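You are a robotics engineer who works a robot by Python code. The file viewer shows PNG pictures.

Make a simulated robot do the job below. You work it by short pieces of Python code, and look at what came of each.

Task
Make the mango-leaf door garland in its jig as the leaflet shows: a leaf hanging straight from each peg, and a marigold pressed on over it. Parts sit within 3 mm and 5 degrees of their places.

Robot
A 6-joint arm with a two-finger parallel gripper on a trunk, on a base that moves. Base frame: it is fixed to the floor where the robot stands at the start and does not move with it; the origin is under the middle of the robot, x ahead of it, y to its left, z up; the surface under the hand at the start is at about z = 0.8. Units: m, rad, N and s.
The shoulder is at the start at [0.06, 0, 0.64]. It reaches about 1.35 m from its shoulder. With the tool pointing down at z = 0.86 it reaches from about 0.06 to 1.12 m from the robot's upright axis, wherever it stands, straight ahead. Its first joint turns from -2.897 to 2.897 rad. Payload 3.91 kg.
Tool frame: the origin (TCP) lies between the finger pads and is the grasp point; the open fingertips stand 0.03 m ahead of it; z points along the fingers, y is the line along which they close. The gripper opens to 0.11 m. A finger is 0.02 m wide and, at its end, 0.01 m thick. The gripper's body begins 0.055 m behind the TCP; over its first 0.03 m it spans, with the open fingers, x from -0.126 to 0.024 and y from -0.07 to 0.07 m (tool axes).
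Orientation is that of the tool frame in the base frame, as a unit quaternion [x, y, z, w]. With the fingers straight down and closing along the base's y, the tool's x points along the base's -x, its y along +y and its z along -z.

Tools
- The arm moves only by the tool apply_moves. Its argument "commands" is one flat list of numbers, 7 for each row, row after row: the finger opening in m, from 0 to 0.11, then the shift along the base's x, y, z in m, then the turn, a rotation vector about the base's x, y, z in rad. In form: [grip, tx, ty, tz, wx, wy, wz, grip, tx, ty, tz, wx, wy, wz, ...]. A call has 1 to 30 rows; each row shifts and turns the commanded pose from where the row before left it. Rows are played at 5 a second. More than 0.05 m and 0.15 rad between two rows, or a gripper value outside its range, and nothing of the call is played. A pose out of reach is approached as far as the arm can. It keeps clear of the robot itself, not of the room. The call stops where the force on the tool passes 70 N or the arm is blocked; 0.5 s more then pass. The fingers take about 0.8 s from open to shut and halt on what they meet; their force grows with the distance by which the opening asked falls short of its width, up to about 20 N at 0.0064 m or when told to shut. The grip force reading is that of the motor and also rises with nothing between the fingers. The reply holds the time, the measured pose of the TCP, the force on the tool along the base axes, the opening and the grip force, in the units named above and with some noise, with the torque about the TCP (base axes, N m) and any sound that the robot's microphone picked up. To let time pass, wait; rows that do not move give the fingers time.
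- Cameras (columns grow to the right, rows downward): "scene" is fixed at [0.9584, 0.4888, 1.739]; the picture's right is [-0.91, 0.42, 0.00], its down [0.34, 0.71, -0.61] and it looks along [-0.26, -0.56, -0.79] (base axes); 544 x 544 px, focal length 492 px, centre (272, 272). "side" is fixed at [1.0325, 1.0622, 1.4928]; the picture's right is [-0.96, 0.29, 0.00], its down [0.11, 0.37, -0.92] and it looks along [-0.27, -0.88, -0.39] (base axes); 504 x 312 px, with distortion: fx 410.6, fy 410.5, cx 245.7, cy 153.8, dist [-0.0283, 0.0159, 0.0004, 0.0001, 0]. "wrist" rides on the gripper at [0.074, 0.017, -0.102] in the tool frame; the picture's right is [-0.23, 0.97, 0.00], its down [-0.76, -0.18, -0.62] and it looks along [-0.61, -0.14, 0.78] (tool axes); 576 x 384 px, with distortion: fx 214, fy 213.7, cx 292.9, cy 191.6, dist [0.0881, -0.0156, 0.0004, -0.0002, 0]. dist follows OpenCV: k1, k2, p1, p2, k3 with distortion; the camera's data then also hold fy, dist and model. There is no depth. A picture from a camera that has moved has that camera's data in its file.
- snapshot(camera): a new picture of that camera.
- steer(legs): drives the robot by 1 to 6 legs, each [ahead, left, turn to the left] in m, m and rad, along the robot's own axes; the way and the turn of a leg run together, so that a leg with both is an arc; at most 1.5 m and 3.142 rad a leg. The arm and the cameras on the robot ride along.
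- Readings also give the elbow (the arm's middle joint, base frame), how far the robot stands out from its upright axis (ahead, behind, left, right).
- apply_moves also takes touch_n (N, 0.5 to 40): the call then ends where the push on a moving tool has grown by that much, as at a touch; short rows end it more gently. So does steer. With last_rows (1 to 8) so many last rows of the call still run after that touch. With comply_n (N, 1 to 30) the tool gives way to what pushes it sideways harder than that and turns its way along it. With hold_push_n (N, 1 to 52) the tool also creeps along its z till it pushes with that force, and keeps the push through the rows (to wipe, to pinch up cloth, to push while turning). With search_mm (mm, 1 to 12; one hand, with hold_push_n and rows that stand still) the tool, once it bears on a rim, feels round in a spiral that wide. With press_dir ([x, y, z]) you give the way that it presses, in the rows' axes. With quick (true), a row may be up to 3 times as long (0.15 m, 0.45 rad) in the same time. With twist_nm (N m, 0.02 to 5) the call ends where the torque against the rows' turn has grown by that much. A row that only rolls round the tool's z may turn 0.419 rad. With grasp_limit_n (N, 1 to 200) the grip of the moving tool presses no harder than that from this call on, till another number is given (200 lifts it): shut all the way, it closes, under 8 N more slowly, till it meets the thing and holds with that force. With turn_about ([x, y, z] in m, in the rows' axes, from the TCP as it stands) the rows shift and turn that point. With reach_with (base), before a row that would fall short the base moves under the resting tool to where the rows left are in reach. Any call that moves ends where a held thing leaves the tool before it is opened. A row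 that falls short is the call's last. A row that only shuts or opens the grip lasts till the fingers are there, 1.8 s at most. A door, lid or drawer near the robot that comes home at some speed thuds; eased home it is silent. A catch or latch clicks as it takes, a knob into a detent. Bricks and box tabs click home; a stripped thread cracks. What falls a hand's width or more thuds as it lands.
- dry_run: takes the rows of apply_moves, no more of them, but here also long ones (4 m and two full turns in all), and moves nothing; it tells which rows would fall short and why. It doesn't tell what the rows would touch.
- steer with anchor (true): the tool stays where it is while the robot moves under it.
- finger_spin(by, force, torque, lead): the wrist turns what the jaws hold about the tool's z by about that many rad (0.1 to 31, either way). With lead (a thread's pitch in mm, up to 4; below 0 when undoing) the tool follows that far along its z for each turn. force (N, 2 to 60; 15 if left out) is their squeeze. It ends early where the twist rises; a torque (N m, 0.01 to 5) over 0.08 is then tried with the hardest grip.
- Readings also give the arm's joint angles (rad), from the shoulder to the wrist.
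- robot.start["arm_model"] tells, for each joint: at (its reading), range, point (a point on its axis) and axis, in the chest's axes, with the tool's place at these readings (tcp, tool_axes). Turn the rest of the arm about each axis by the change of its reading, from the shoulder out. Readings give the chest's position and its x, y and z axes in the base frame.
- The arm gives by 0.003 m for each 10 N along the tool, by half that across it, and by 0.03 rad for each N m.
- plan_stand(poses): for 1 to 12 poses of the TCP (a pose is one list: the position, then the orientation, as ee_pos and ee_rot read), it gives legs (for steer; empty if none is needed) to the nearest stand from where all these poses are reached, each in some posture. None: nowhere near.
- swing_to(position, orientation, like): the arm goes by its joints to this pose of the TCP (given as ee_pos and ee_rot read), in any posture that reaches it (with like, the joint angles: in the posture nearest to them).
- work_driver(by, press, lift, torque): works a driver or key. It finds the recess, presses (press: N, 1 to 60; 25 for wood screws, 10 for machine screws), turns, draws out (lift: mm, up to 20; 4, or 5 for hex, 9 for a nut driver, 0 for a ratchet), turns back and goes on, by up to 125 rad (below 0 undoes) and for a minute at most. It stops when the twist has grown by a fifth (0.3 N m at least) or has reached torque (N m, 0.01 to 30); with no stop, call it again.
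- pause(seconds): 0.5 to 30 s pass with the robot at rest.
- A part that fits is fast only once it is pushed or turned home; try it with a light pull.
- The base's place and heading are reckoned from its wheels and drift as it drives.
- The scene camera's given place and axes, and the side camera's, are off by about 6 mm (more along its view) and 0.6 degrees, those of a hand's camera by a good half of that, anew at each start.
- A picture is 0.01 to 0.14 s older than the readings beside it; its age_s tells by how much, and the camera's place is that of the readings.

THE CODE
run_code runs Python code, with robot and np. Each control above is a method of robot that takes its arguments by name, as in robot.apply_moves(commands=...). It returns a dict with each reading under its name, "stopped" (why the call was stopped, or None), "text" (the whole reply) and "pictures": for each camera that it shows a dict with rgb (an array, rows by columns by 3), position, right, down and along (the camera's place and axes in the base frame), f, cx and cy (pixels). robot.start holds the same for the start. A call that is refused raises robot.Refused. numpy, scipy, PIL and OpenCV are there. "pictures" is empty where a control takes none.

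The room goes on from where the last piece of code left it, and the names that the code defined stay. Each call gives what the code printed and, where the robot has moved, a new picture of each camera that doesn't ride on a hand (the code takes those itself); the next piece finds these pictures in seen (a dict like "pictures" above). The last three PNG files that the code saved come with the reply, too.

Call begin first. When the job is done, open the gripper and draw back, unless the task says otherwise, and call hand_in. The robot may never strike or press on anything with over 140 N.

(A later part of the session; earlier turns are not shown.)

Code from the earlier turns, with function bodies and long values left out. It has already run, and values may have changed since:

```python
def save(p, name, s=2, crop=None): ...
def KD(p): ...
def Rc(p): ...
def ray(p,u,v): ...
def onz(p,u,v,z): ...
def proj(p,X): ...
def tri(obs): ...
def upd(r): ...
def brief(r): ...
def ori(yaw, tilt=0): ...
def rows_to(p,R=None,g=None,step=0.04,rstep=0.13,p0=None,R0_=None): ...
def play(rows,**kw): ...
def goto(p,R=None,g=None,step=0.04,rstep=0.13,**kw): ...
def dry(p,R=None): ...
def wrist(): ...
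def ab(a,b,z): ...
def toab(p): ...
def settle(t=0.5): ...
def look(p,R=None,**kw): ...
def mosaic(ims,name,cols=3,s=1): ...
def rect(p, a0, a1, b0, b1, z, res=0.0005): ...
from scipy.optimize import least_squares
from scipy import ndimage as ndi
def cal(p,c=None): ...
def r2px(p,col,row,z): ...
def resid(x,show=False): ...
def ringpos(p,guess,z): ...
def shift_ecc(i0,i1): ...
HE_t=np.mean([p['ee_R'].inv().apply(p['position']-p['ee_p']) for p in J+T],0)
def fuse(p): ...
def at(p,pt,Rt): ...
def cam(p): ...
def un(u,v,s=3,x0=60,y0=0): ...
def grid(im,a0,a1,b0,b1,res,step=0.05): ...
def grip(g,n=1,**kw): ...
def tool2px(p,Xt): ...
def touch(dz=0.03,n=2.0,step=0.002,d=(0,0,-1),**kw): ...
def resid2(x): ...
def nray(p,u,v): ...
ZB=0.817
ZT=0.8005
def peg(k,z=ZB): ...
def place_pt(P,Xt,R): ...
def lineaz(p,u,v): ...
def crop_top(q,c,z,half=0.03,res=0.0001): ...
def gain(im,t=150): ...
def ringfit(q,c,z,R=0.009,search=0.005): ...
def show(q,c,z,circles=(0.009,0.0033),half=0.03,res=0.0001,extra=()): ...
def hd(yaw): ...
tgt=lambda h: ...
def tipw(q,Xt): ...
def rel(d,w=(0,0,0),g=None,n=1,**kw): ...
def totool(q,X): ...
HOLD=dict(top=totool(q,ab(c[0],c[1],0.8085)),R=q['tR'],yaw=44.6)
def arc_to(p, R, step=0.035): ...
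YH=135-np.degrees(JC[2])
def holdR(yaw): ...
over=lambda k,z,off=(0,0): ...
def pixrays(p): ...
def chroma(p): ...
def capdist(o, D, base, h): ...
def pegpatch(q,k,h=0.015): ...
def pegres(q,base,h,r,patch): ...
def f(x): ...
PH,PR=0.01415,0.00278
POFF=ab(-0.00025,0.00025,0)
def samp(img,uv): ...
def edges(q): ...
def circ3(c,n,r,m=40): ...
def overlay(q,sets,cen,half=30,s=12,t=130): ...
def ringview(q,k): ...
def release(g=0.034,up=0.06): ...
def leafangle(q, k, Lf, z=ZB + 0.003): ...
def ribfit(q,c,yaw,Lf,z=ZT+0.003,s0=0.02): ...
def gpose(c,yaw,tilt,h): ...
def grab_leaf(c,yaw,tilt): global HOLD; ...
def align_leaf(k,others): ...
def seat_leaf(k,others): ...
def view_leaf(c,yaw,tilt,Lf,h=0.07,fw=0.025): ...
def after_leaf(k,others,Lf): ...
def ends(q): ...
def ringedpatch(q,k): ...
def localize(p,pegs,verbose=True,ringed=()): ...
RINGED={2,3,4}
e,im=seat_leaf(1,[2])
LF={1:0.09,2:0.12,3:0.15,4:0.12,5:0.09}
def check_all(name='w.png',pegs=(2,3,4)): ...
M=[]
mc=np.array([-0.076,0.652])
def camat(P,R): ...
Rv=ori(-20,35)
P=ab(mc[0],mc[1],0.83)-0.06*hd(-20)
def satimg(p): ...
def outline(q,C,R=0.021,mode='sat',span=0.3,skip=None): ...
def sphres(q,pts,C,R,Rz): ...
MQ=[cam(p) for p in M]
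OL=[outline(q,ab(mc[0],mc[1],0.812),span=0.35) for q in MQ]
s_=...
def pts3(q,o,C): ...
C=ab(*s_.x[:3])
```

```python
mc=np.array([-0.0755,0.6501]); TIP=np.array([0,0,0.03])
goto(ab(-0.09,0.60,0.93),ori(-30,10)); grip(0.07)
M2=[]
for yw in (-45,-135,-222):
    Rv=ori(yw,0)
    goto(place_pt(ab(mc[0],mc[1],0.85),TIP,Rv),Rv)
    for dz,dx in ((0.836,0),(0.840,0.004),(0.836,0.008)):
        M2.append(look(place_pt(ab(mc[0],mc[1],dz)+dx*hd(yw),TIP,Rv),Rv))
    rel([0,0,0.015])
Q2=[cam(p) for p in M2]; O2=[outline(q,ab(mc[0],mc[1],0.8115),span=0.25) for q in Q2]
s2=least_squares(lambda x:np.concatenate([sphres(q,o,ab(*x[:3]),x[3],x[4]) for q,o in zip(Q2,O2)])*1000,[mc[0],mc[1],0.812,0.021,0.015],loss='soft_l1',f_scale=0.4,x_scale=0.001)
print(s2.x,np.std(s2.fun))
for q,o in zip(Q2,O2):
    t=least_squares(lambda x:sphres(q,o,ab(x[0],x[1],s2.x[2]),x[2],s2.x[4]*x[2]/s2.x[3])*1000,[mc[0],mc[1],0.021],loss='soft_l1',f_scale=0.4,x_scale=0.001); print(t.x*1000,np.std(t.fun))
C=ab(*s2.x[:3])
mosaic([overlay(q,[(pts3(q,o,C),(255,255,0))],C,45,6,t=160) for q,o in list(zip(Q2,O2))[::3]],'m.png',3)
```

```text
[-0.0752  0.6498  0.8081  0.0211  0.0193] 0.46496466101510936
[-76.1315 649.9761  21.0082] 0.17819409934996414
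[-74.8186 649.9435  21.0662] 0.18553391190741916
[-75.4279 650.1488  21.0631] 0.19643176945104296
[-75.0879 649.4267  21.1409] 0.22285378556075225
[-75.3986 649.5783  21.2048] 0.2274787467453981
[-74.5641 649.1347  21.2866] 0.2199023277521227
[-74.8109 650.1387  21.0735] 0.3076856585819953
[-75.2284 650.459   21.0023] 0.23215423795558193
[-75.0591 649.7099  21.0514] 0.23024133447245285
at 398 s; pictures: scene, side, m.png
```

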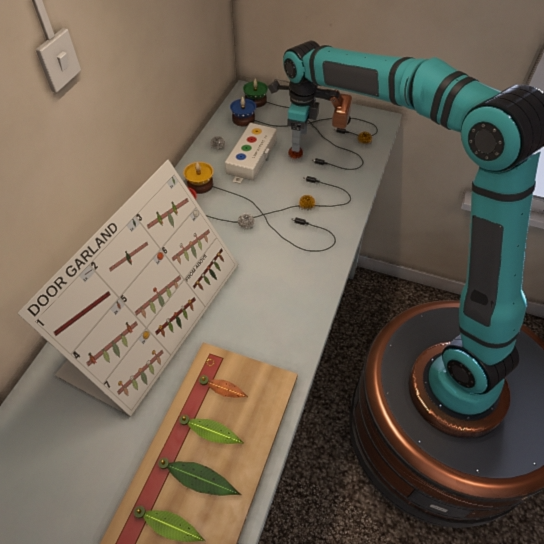

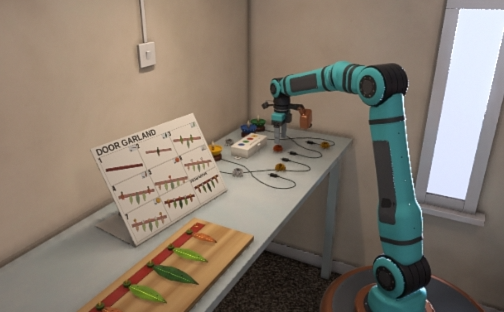

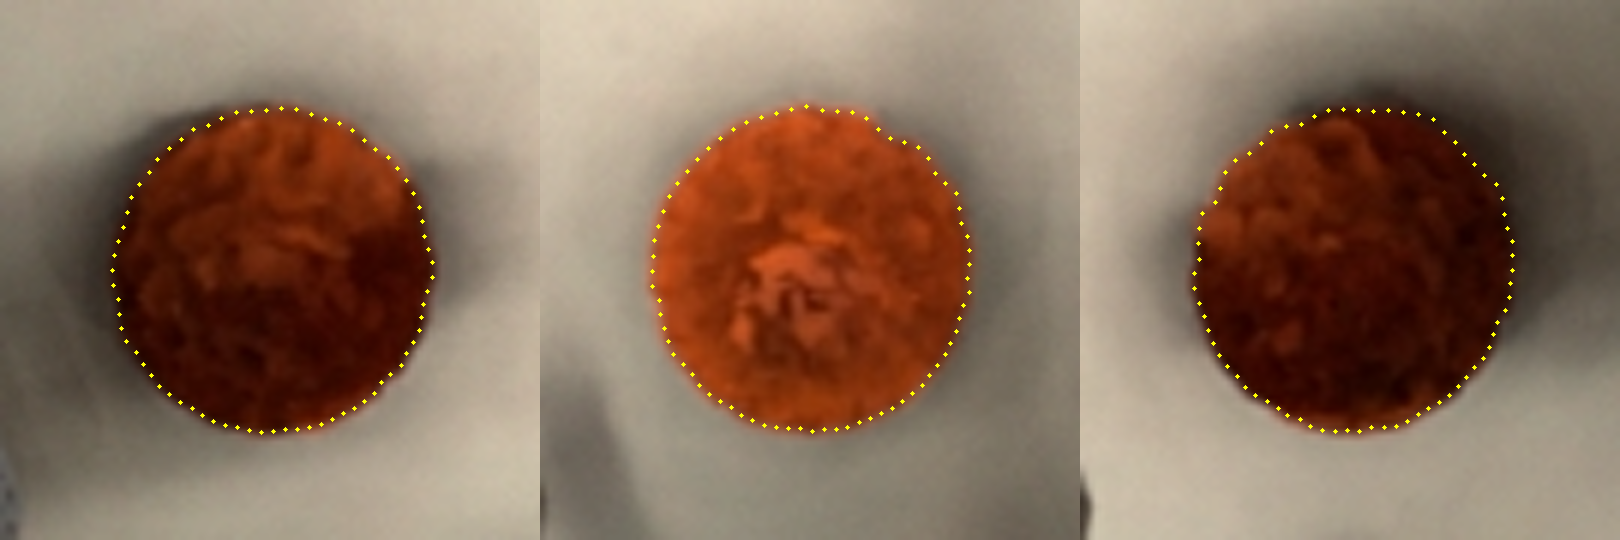

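```python
MH,MR,MRZ=0.0076,0.0211,0.0193
def marfit(q,c,zb=ZT,span=0.25,held=False,fn=None):
    c=np.array(c,float)
    for it in range(2):
        C=ab(c[0],c[1],zb+MH); o=(fn or outline)(q,C,span=span)
        if held:
            y=np.array([totool(q,X)[1] for X in pts3(q,o,C)]); o=o[(y>-0.014)&(y<0.011)]
        t=least_squares(lambda x:sphres(q,o,ab(x[0],x[1],zb+MH),x[2],MRZ*x[2]/MR)*1000,[c[0],c[1],MR],loss='soft_l1',f_scale=0.3,x_scale=0.001); c=t.x[:2]
    print('marigold',np.round(t.x*1000,2),'rms',round(np.std(t.fun),2),len(o))
    return c,overlay(q,[(pts3(q,o,C),(255,255,0)),(circ3(ab(c[0],c[1],zb+MH),ab(c[0],c[1],zb+MH)-q['position'],t.x[2],24),(0,255,255))],C,48,6,t=170)
def grab_mar(c,yaw,fn=None,gopen=0.058):
    global HOLD
    Rv=ori(yaw,0); ims=[]
    goto(place_pt(ab(c[0],c[1],0.838),TIP,Rv),Rv,g=0.07,step=0.02); settle(); q=cam(wrist()); c,im=marfit(q,c,fn=fn); ims.append(im)
    e=ab(c[0],c[1],ZT+0.008)-tipw(q,TIP); assert np.hypot(e[0],e[1])<0.008
    rel([e[0],e[1],0],g=gopen); r=rel([0,0,e[2]],n=6,touch_n=3); assert not r['stopped']
    settle(); q=cam(wrist()); c,im=marfit(q,c,held=True,fn=fn)
    e=ab(c[0],c[1],0)-tipw(q,TIP); e[2]=0; print('corr',e*1000); assert np.hypot(e[0],e[1])<0.004
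    if np.hypot(e[0],e[1])>0.0006: rel(e)
    r=touch(0.012,1.5,0.001); settle(); q=cam(wrist()); z0=tipw(q,TIP)[2]; print(r['stopped'] and r['stopped'][:20],'tip z',z0); assert z0<ZT+0.002
    rel([0,0,0.0015])
    r=grip(0.0,grasp_limit_n=200); r=settle(); brief(r); print(r['mean force'])
    q=cam(wrist()); zb=tipw(q,TIP)[2]-0.0013; c,im=marfit(q,c,zb=zb,held=True,fn=fn); ims.append(im)
    HOLD=dict(bot=totool(q,ab(c[0],c[1],zb)),R=q['tR'],yaw=yaw); print('bottom centre in tool',HOLD['bot']*1000)
    rel([0,0,0.03],n=5); r=settle(); brief(r); q=cam(wrist()); B=tipw(q,HOLD['bot']); c,im=marfit(q,toab(B)[:2],zb=B[2],held=True,fn=fn); ims.append(im)
    print('lifted',totool(q,ab(c[0],c[1],B[2]))*1000)
    return ims
mc=s2.x[:2]
for yw in (-135,-45): goto(place_pt(ab(mc[0],mc[1],0.855),TIP,ori(yw)),ori(yw))
mosaic(grab_mar(mc,-45),'m.png',3)
```

```text
marigold [-75.64 650.12  21.14] rms 0.2 72
marigold [-75.66 649.46  20.91] rms 0.17 30
corr [-0.4222  0.2056  0.    ]
stopped in row 10: t tip z 0.800036966555664
pos [0.4067, -0.513, 0.8316] rot [0.381, 0.925, 0.001, -0.001] F [0.2, 0.6, 1.3] open 0.0405 gf 20.3 stop None
[-0.25, -0.56, 0.9]
marigold [-75.01 650.24  20.99] rms 0.18 30
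bottom centre in tool [ 0.3029 -0.1943 31.3008]
pos [0.407, -0.5135, 0.8619] rot [0.381, 0.925, 0.002, -0.002] F [1.0, 0.3, -0.1] open 0.0405 gf 19.9 stop None
marigold [-75.58 650.75  20.86] rms 0.23 31
lifted [ 0.2749 -0.0581 31.3009]
at 416 s; pictures: scene, side, m.png
```

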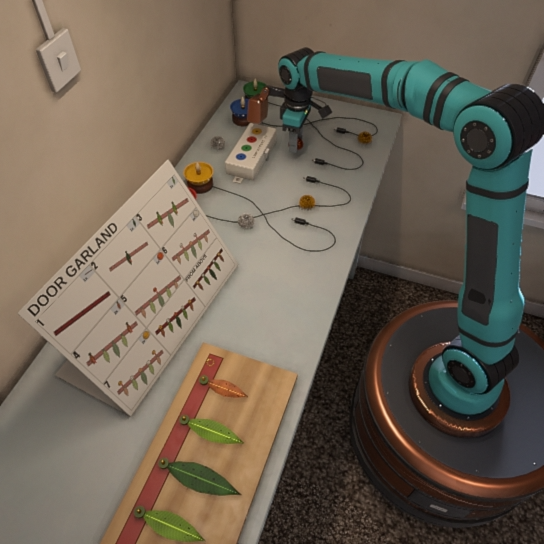

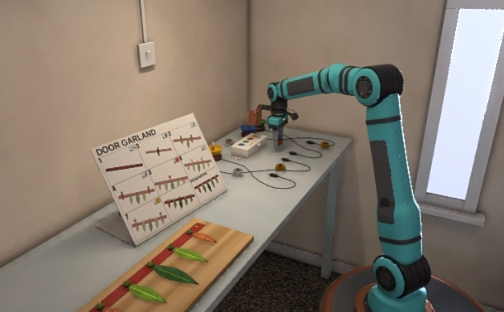

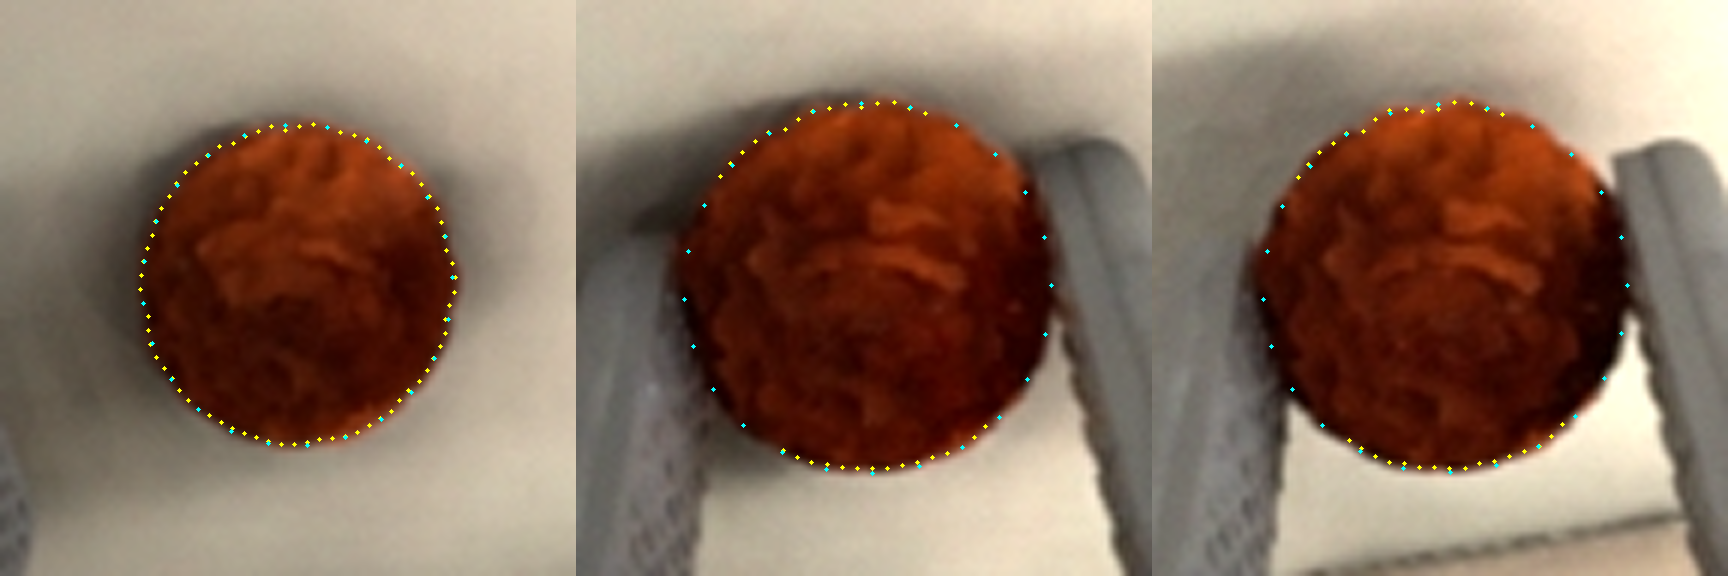

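```python
HOLD['bot'][1]=0.0
def marerr(q,k):
    B=tipw(q,HOLD['bot']); n=q['tR'].apply(HOLD['R'].inv().apply([0,0,1.])); e=B-(peg(k,ZB+0.017)+POFF)
    print('marigold bottom - peg top (a,b,z mm)',np.round(toab(e)*1000,2),'lean',np.round(np.degrees(toab(n)[:2]),2))
    pc=peg(k,ZB+PH)+POFF; Cc=B+MH*n
    sets=[(circ3(Cc,Cc-q['position'],MR,36),(0,255,255)),(circ3(pc,pc-q['position'],PR,12),(255,0,255))]
    return e,overlay(q,sets,Cc+[0,0,-0.015],60,6,t=150)
def align_mar(k,others):
    Rp=holdR(YH)
    goto(place_pt(peg(k,ZB+0.017+0.055),HOLD['bot'],Rp),Rp,step=0.03); settle()
    q=localize(wrist(),others+[k]); e,im0=marerr(q,k)
    rel([-e[0],-e[1],0.005-e[2]],n=6); settle()
    for it in range(4):
        q=localize(wrist(),others); e,im1=marerr(q,k)
        if np.hypot(e[0],e[1])<0.0004 or it==3: break
        rel([-e[0]*0.8,-e[1]*0.8,max(0.002-e[2],-0.0015)],n=2); settle()
    return [im0,im1]
goto(ab(-0.05,0.62,1.0),None,step=0.03)
goto(ab(0.15,0.54,1.02),holdR(20),step=0.035); goto(ab(0.45,0.52,1.02),holdR(90),step=0.035); goto(ab(0.78,0.57,1.0),holdR(YH),step=0.035)
mosaic(align_mar(3,[2,4]),'m.png',2)
```

```text
loc d [0.62 0.44 1.43] [ 0.8 -1.5 -0.1] edges 84 3 pegs [] [2, 4, 3] rms 0.33
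marigold bottom - peg top (a,b,z mm) [-0.66 -0.53 57.28] lean [-0.08  0.11]
loc d [ 0.05 -0.11 -0.24] [ 1.3 -2.2  0.6] edges 68 5 pegs [] [2] rms 0.36
marigold bottom - peg top (a,b,z mm) [0.28 0.49 5.43] lean [-0.16  0.05]
loc d [-0.76 -1.65 -0.72] [ 0.3 -0.5  1.5] edges 69 0 pegs [] [2] rms 0.28
marigold bottom - peg top (a,b,z mm) [-0.64 -1.44  2.48] lean [-0.05  0.04]
loc d [-0.22 -0.13  0.29] [ 1.3 -2.4  0.5] edges 67 4 pegs [] [2] rms 0.31
marigold bottom - peg top (a,b,z mm) [0.34 0.59 3.2 ] lean [-0.18  0.03]
loc d [-0.33 -0.79  0.02] [ 1.3 -2.1  0.8] edges 66 3 pegs [] [2] rms 0.31
marigold bottom - peg top (a,b,z mm) [0.8  0.16 1.42] lean [-0.14  0.11]
at 432 s; pictures: scene, side, m.png
```

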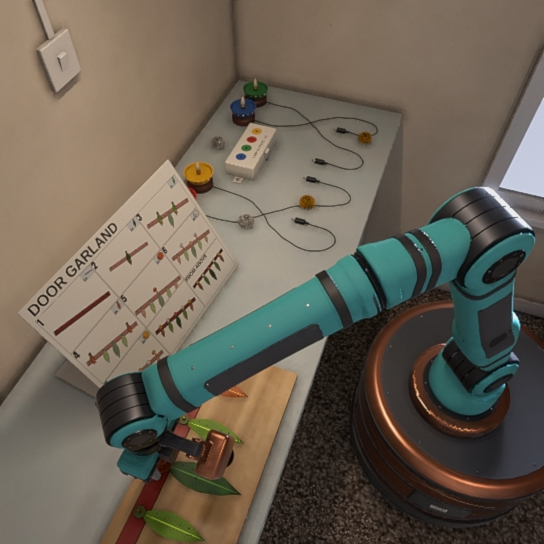

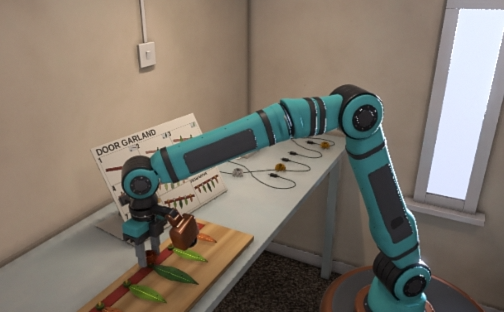

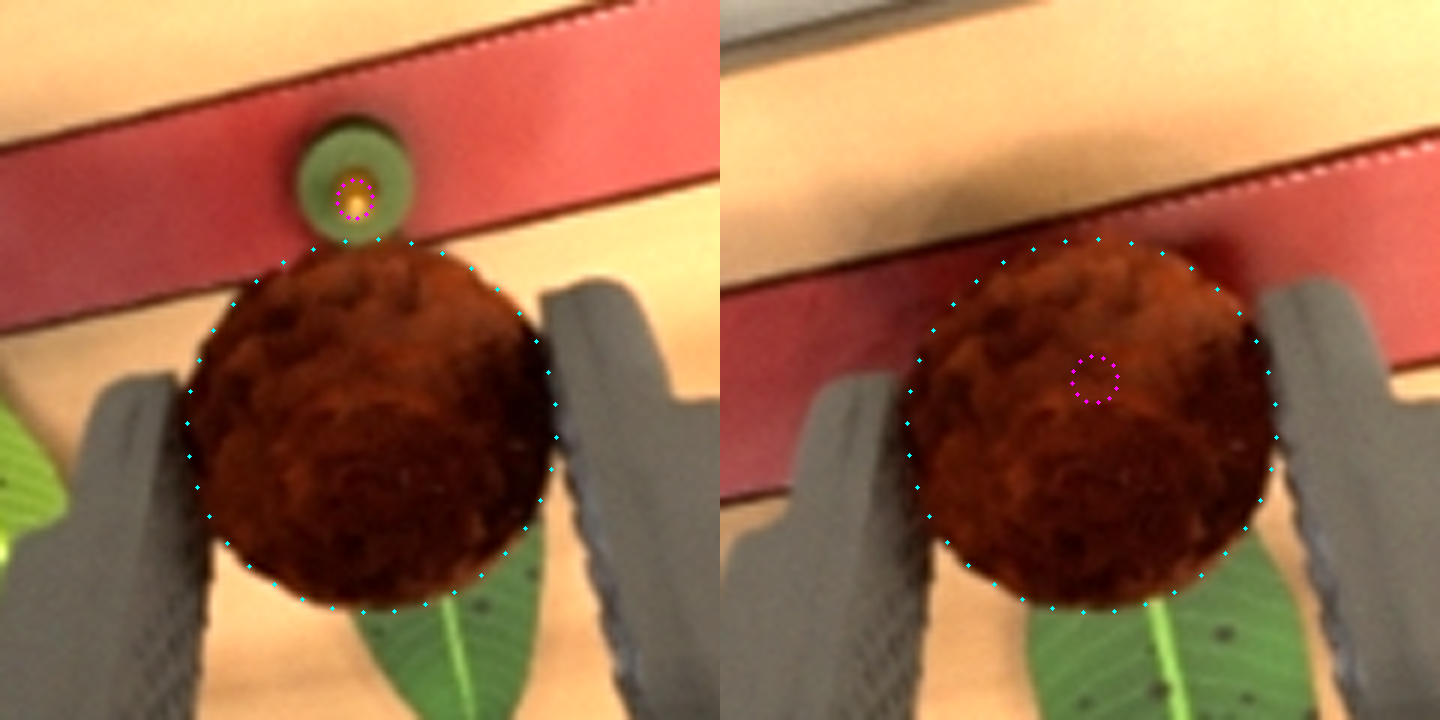

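```python
def state(k,others,tag=''):
    r=settle(); p=wrist(); q=localize(p,others,verbose=False); print(tag,'F',r['mean force'],'M',r['moment'],'open',r['opening'],'tcp z',round(fuse(p)['tp'][2],4),end=' | '); e,im=marerr(q,k); return e,im
def sounds(r): return [l for l in r['text'].split('\n') if 'sound' in l or 'click' in l or 'heard' in l]
rel(ab(-0.0003,-0.0002,0))
r=touch(0.014,3.0,0.0007); print(r['text'])
e,im=state(3,[2,4]); save(im,'m.png',1)
```

```text
t: 437.1
ee_pos: [1.0169, 0.1661, 0.8573]
ee_rot: [0.923, -0.385, 0.0, 0.002]
wrist_force: [0.3, -0.7, 1.7]
moment: [-0.09, 0.08, 0.02]
opening: 0.0405
grasp_force: 20.0
joint angles: [0.037, 0.318, 0.0, 1.564, -0.005, 1.257, -2.384]
elbow: [0.4778, 0.186, 1.1889]
joints allow a turn about the tool's z of: [5.236, -0.524]
robot x, y, heading: [0.1893, 0.1966, 0.004]
stands out: [0.888, 0.305, 0.305, 0.305]
chest position: [0.2512, 0.1916, 0.639]
chest axes: [[1.0, 0.0046, -0.0045], [-0.0046, 1.0, 0.0002], [0.0045, -0.0001, 1.0]]
heard: snap
stopped in row 18: the force on the tool changed by as much as was asked; the commanded pose now lies on the row's line, as far along as the tool got
 F [0.6, -0.93, 0.88] M [-0.12, 0.11, -0.01] open 0.0405 tcp z 0.8572 | marigold bottom - peg top (a,b,z mm) [-0.99 -0.85 -9.32] lean [0.14 0.01]
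at 438 s; pictures: scene, side, m.png
```

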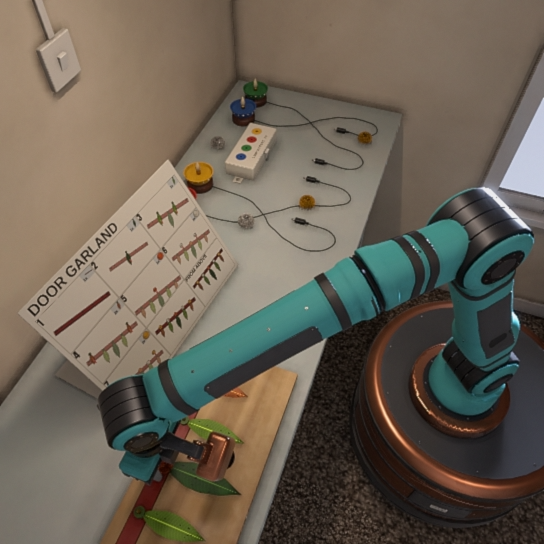

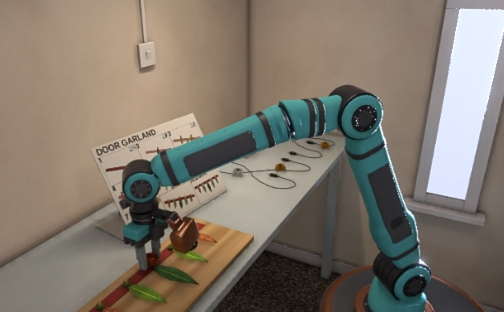

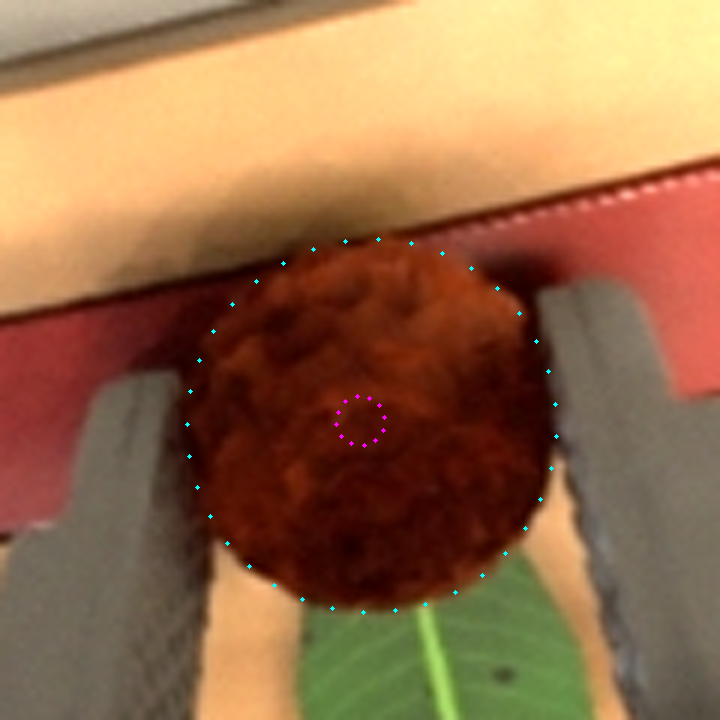

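```python
def heard(r): return [l for l in r['text'].split('\n') if l.startswith('heard')]
r=touch(0.005,8.0,0.0004); print(heard(r),r['stopped'] and r['stopped'][:20],r['wrist_force']); e,im0=state(3,[2,4],'pressed')
r=touch(0.002,1.5,0.0003,d=(0,0,1)); print(heard(r),r['stopped'] and r['stopped'][:20],r['wrist_force']); e,im1=state(3,[2,4],'pulled')
mosaic([im0,im1],'m.png',2)
```

```text
[] stopped in row 11: t [-0.4, -1.6, 1.8]
pressed F [0.64, -0.9, 1.34] M [-0.05, 0.02, 0.04] open 0.0405 tcp z 0.8569 | marigold bottom - peg top (a,b,z mm) [-1.02 -0.93 -9.44] lean [ 0.01 -0.02]
[] stopped in row 4: th [-0.1, -0.1, -0.8]
pulled F [-0.39, 0.55, -0.65] M [-0.02, 0.03, -0.03] open 0.0405 tcp z 0.857 | marigold bottom - peg top (a,b,z mm) [-0.82 -0.63 -9.26] lean [0.02 0.06]
at 443 s; pictures: scene, side, m.png
```

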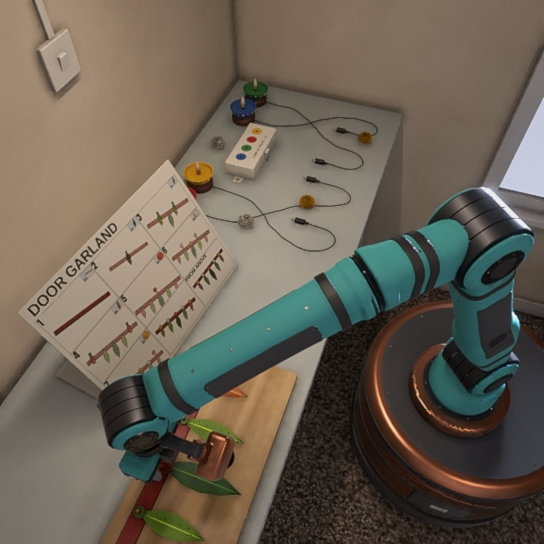

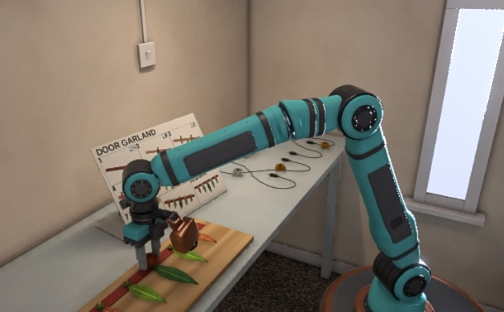

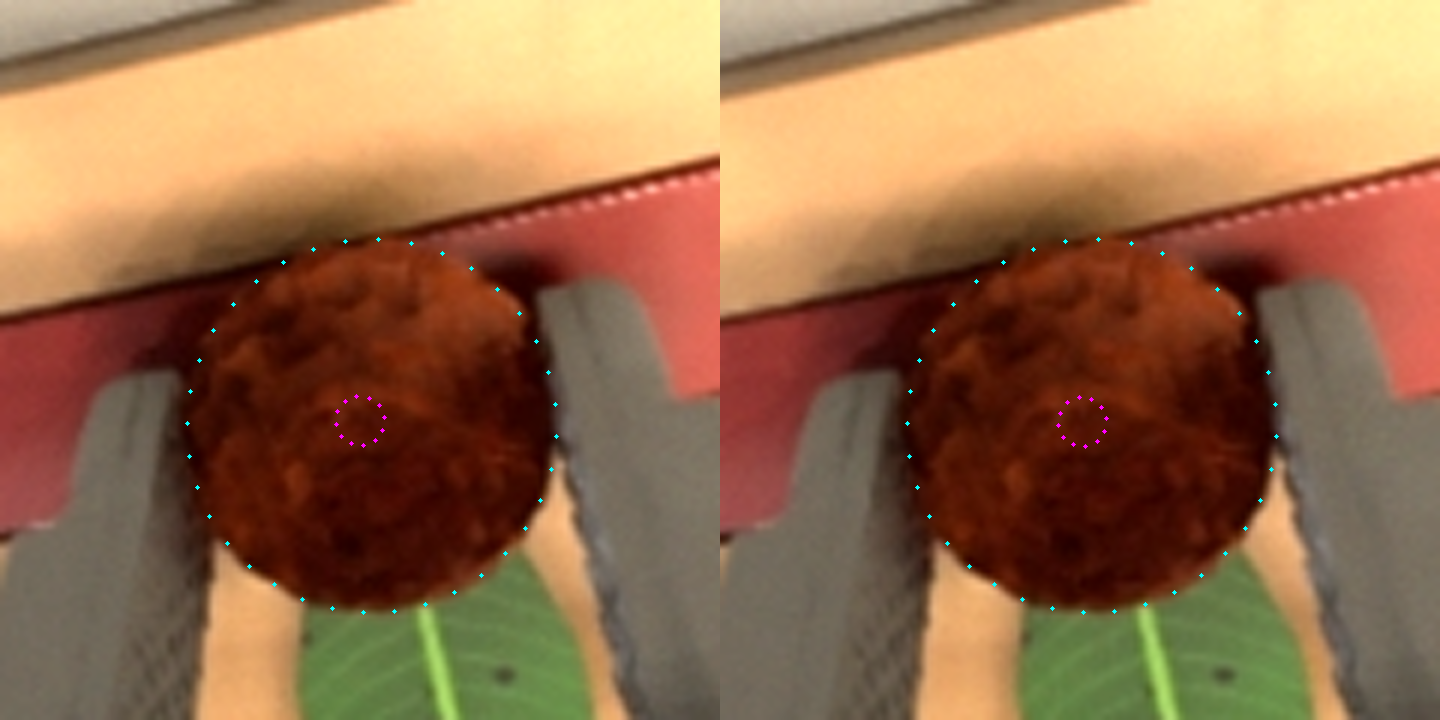

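```python
r=rel([0,0,0.0007],n=2); print(heard(r),r['wrist_force']); e,im1=state(3,[2,4],'pulled')
r=touch(0.006,7.0,0.0004); print(heard(r),r['stopped'] and r['stopped'][:20],r['wrist_force']); e,im0=state(3,[2,4],'pressed')
def release_mar(k):
    r=play([[0.046,0,0,0,0,0,0]]); h=heard(r); r=play([[0.058,0,0,0,0,0,0]]); r=rel([0,0,0.03],n=5); h+=heard(r); settle(); p=wrist()
    rel([0,0,0.06],n=2); print('released',h); return p
p=release_mar(3); q=localize(p,[2,4])
save(gain(p['rgb']),'w.png',3,(0,0,576,250))
```

```text
[] [-0.8, -0.3, -1.7]
pulled F [0.39, 0.3, -1.61] M [-0.05, 0.04, -0.02] open 0.0405 tcp z 0.8571 | marigold bottom - peg top (a,b,z mm) [-0.79 -0.71 -9.25] lean [0.02 0.05]
[] stopped in row 10: t [0.4, -0.7, 2.2]
pressed F [-0.05, -1.36, 1.38] M [-0.06, 0.03, 0.02] open 0.0405 tcp z 0.8569 | marigold bottom - peg top (a,b,z mm) [-0.75 -0.63 -9.23] lean [ 0.02 -0.02]
released []
loc d [-0.18  0.03  1.13] [-0.1 -0.8 -1.6] edges 68 2 pegs [] [2, 4] rms 0.35
at 451 s; pictures: scene, side, w.png
```

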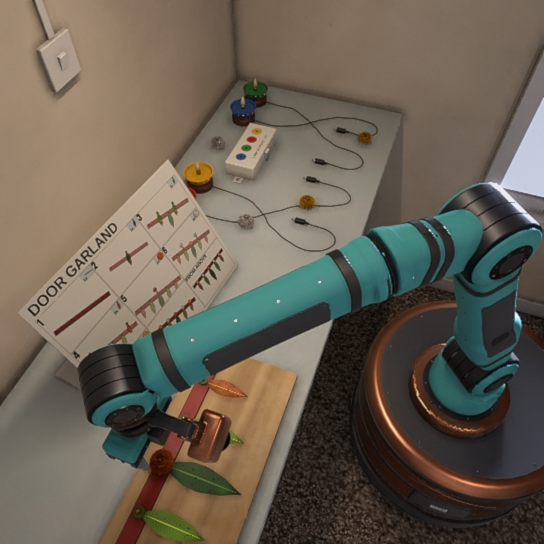

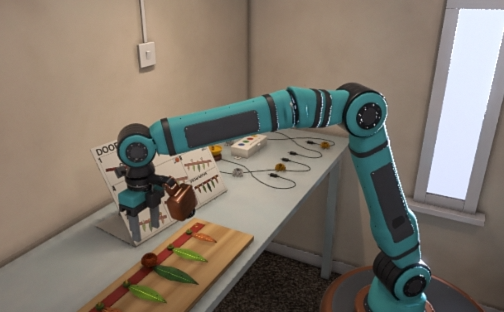

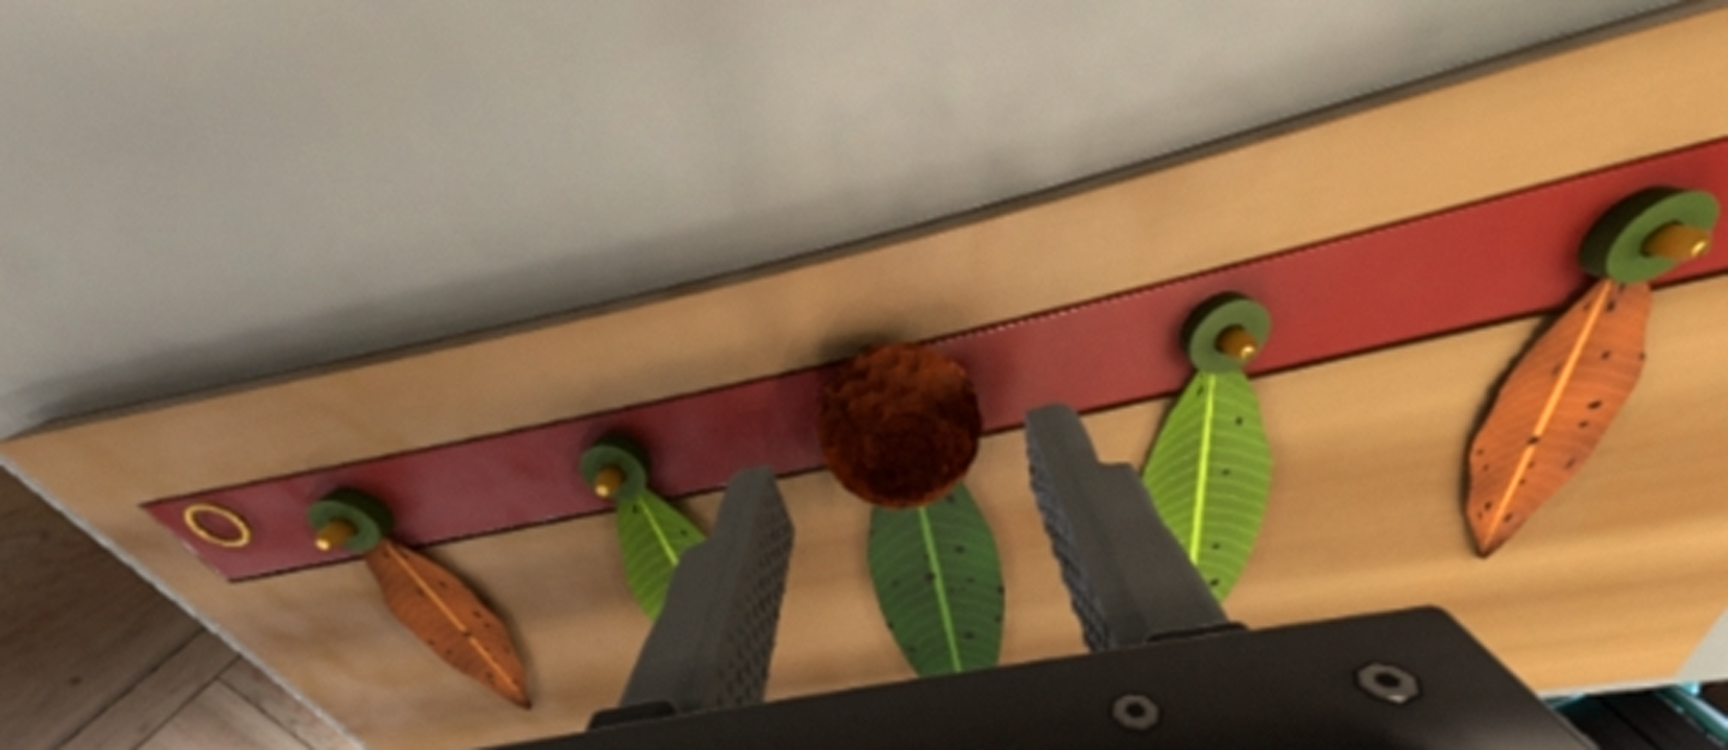

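```python
grip(0.07)
goto(ab(0.62,0.52,1.02),ori(70,0)); goto(ab(0.35,0.52,1.02),ori(-10,0)); goto(ab(0.21,0.60,1.0),ori(-90,0))
c=np.array([0.221,0.684]); Rv=ori(-90)
p=look(place_pt(ab(c[0],c[1],0.87),TIP,Rv),Rv,step=0.025); q=cam(p); C=ab(c[0],c[1],ZT+MH)
W0=q
im=overlay(q,[(circ3(C,C-q['position'],MR,36),(0,255,255))],C,48,6,t=170)
save(gain(p['rgb']),'w.png',3,(0,0,576,250)); save(im,'m.png',1)
```

```text
at 462 s; pictures: scene, side, w.png, m.png
```

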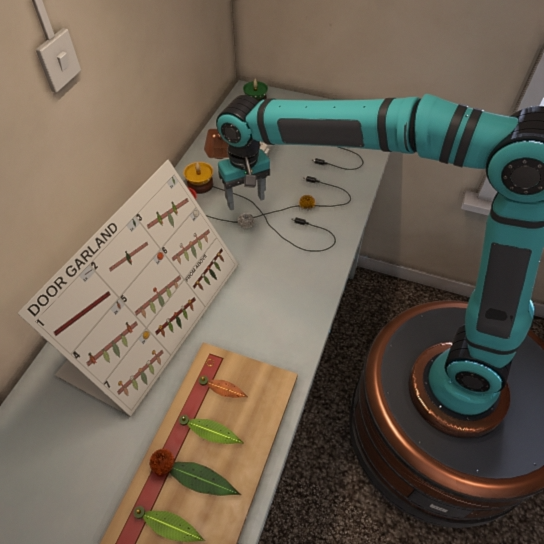

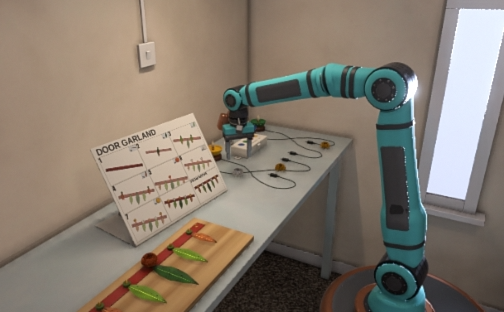

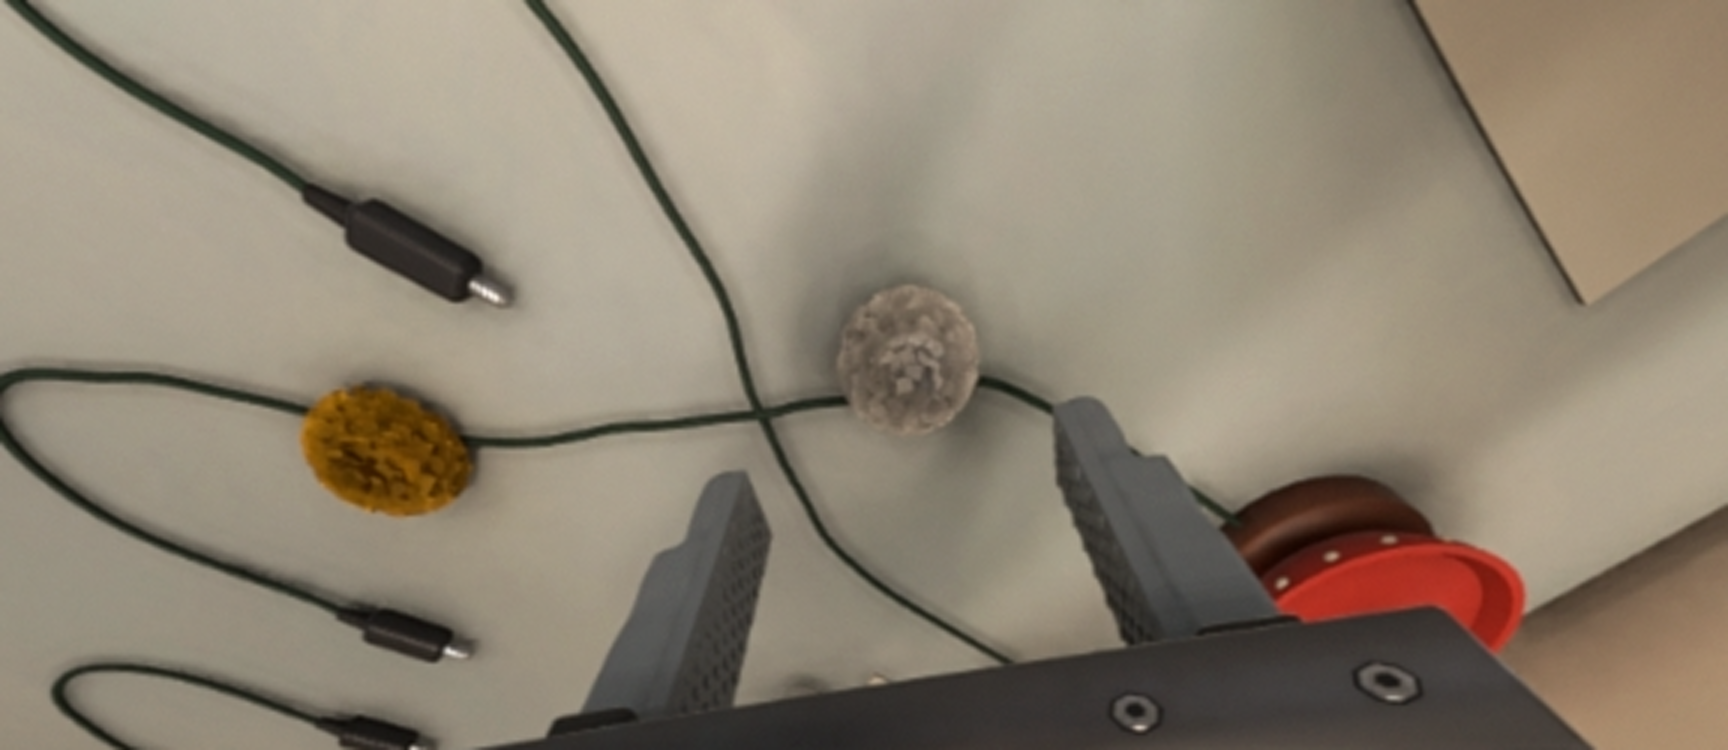

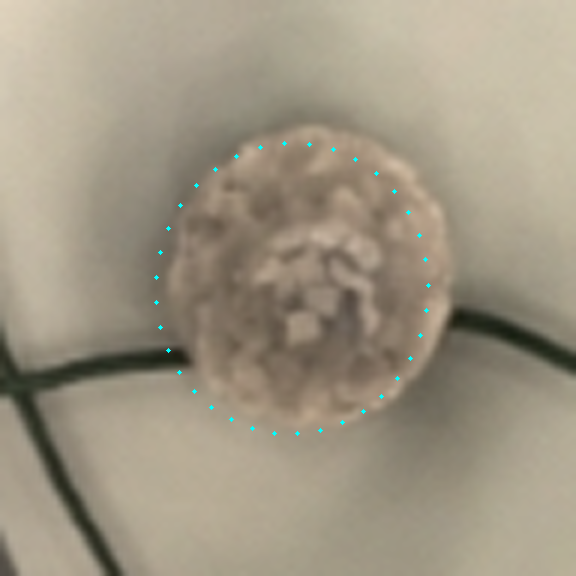

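```python
def outline_w(q,C,R=0.021,span=0.3):
    u0,v0=proj(q,C)[0]; d=C-q['position']; uv=proj(q,circ3(C,d,R,72)); im=q['rgb'].astype(float)
    s=ndi.gaussian_filter((im[...,0]-im[...,1])/(im[...,0]+im[...,1]+10),0.5); pts=[]
    for (u,v) in uv:
        t=np.arange(1-span,1+span*0.8,0.005); P=np.stack([u0+(u-u0)*t,v0+(v-v0)*t],1)
        if P.min()<1 or P[:,0].max()>574: continue
        y=ndi.gaussian_filter1d(samp(s,P),4); g=-np.gradient(y); k=np.argmax(g)
        if 3<k<len(t)-4: pts.append(P[k])
    return np.array(pts)
c,im=marfit(W0,c,fn=outline_w,span=0.3); c,im=marfit(W0,c,fn=outline_w,span=0.2)
goto(place_pt(ab(c[0],c[1],0.87),TIP,ori(-42)),ori(-42))
ims=grab_mar(c,-42,fn=outline_w); mosaic([im]+ims,'m.png',2)
```

```text
marigold [223.67 685.22  22.16] rms 0.85 72
marigold [223.67 685.22  22.17] rms 0.78 72
marigold [223.99 685.09  21.86] rms 1.07 72
marigold [224.88 684.18  21.25] rms 0.76 30
corr [ 1.3585 -0.0546  0.    ]
stopped in row 10: t tip z 0.7996523483996839
pos [0.6433, -0.3262, 0.8317] rot [0.359, 0.933, 0.0, -0.002] F [-0.5, 0.0, 0.2] open 0.0407 gf 19.9 stop None
[-0.06, 0.26, 0.26]
marigold [224.42 684.66  21.53] rms 0.61 29
bottom centre in tool [ 1.2785 -0.2071 31.3053]
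pos [0.6422, -0.3257, 0.8626] rot [0.359, 0.933, 0.0, -0.002] F [-1.0, -0.4, -0.1] open 0.0407 gf 20.2 stop None
marigold [224.23 683.92  21.1 ] rms 0.75 30
lifted [ 1.2524 -0.2073 31.3052]
at 476 s; pictures: scene, side, m.png
```

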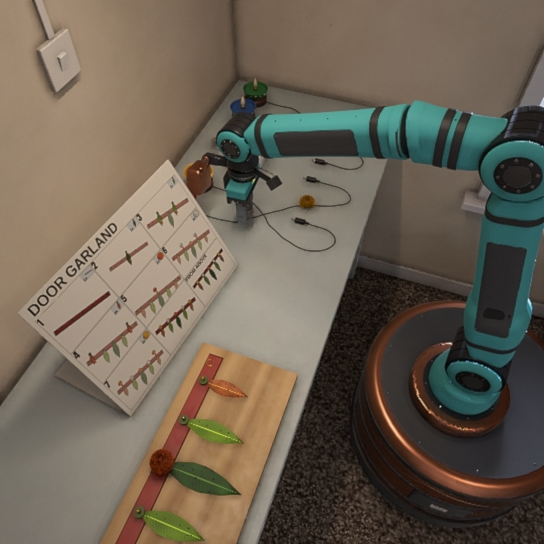

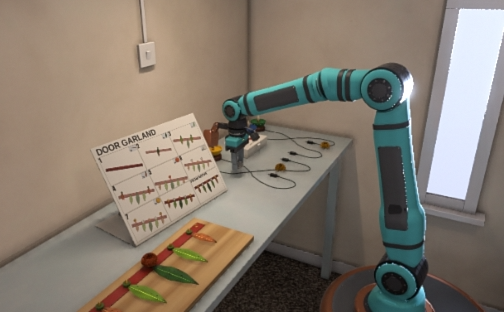

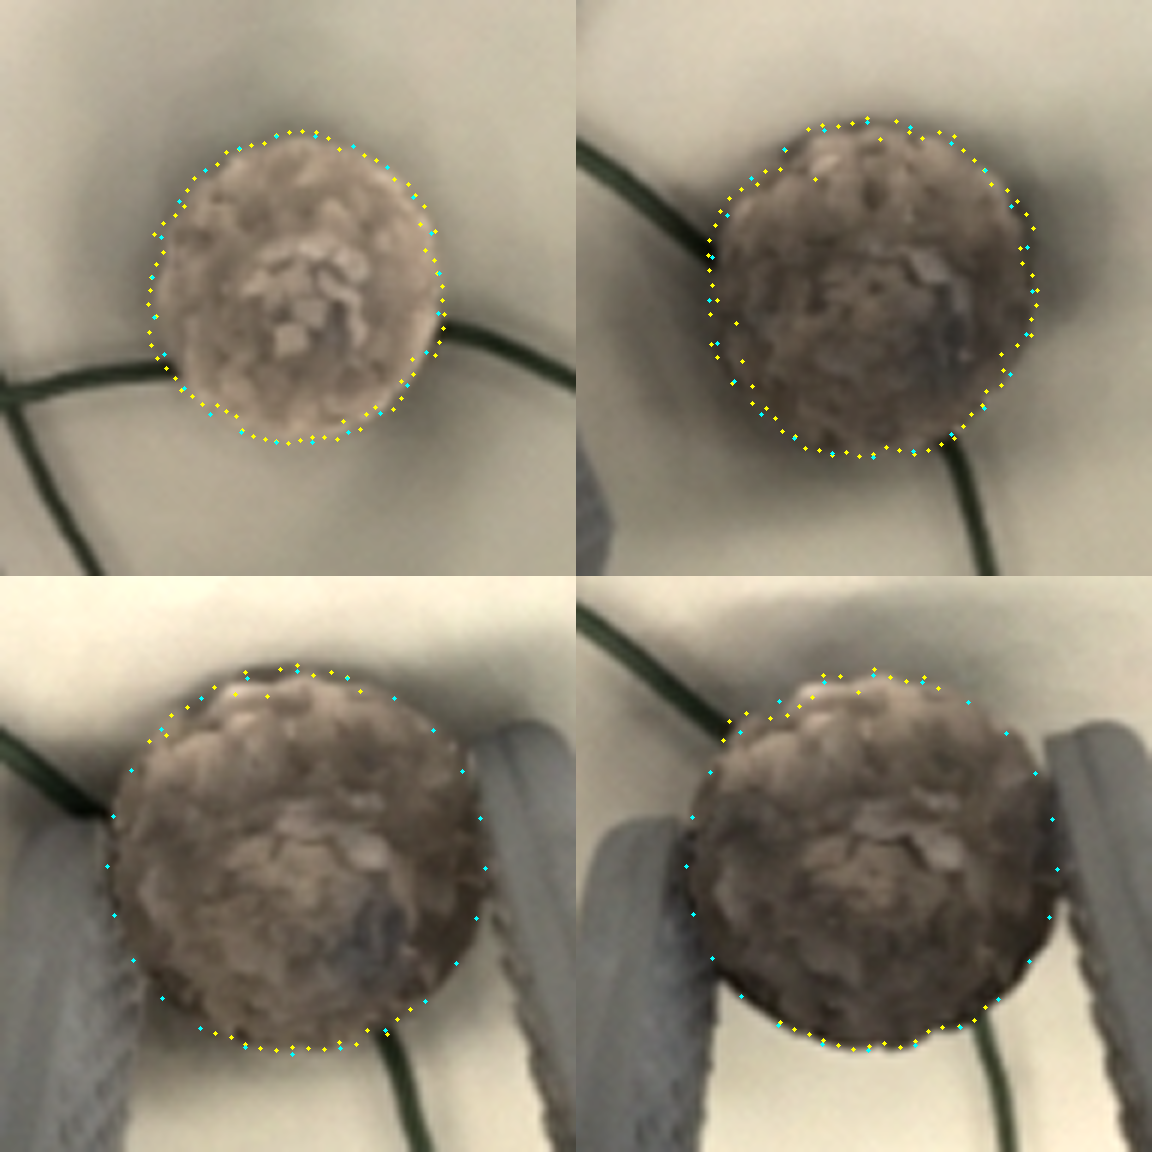

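```python
def outline_neg(q,C,R=0.021,span=0.3):
    u0,v0=proj(q,C)[0]; d=C-q['position']; uv=proj(q,circ3(C,d,R,72)); im=q['rgb'].astype(float)
    s=-(im[...,0]-im[...,2]); pts=[]
    for (u,v) in uv:
        t=np.arange(1-span,1+span*0.8,0.005); P=np.stack([u0+(u-u0)*t,v0+(v-v0)*t],1)
        y=ndi.gaussian_filter1d(samp(s,P),3); g=-np.gradient(y); k=np.argmax(g)
        if 3<k<len(t)-4: pts.append(P[k])
    return np.array(pts)
def inhand(fn):
    settle(); q=cam(wrist()); B=tipw(q,HOLD['bot']); c,im=marfit(q,toab(B)[:2],zb=B[2],held=True,fn=fn,span=0.2)
    t=totool(q,ab(c[0],c[1],B[2])); print('in hand',t*1000); return t,im
goto(ab(0.21,0.62,1.0),None,step=0.03)
goto(ab(0.30,0.52,1.02),holdR(10),step=0.035); goto(ab(0.52,0.51,1.02),holdR(90),step=0.035); goto(ab(0.71,0.53,0.97),holdR(YH),step=0.035)
goto(ab(0.705,0.545,0.905),holdR(YH),step=0.03)
t,im=inhand(outline_neg); save(im,'w.png',1)
if abs(t[0]-HOLD['bot'][0])<0.0015:
    HOLD['bot'][0]=t[0]; HOLD['bot'][1]=0
    goto(place_pt(ab(0.73,0.58,0.90),HOLD['bot'],holdR(YH)),holdR(YH))
    mosaic(align_mar(2,[1]),'m.png',2)
```

```text
marigold [706.31 545.34  21.17] rms 0.33 29
in hand [ 0.9525 -0.3167 31.3041]
loc d [-0.91  0.03 -0.71] [-0.1 -0.2 -0.8] edges 73 5 pegs [] [1, 2] rms 0.29
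marigold bottom - peg top (a,b,z mm) [-0.27 -1.26 53.91] lean [0.08 0.05]
loc d [-0.93 -1.11 -1.6 ] [ 0.5 -0.3 -0.8] edges 59 5 pegs [] [1] rms 0.32
marigold bottom - peg top (a,b,z mm) [-0.7  -0.38  4.29] lean [0.   0.08]
loc d [-0.58 -1.86 -0.84] [ 0.8 -0.1 -0.2] edges 57 5 pegs [] [1] rms 0.3
marigold bottom - peg top (a,b,z mm) [-0.79 -0.6   2.62] lean [0.02 0.12]
loc d [-1.42 -1.58 -1.4 ] [ 0.6 -0.2 -0.6] edges 59 5 pegs [] [1] rms 0.35
marigold bottom - peg top (a,b,z mm) [1.   0.31 1.92] lean [0.04 0.06]
loc d [-1.58 -1.3  -0.92] [ 0.7 -0.3 -0.2] edges 59 5 pegs [] [1] rms 0.3
marigold bottom - peg top (a,b,z mm) [-0.58 -0.39  1.66] lean [0.08 0.08]
at 495 s; pictures: scene, side, w.png, m.png
```

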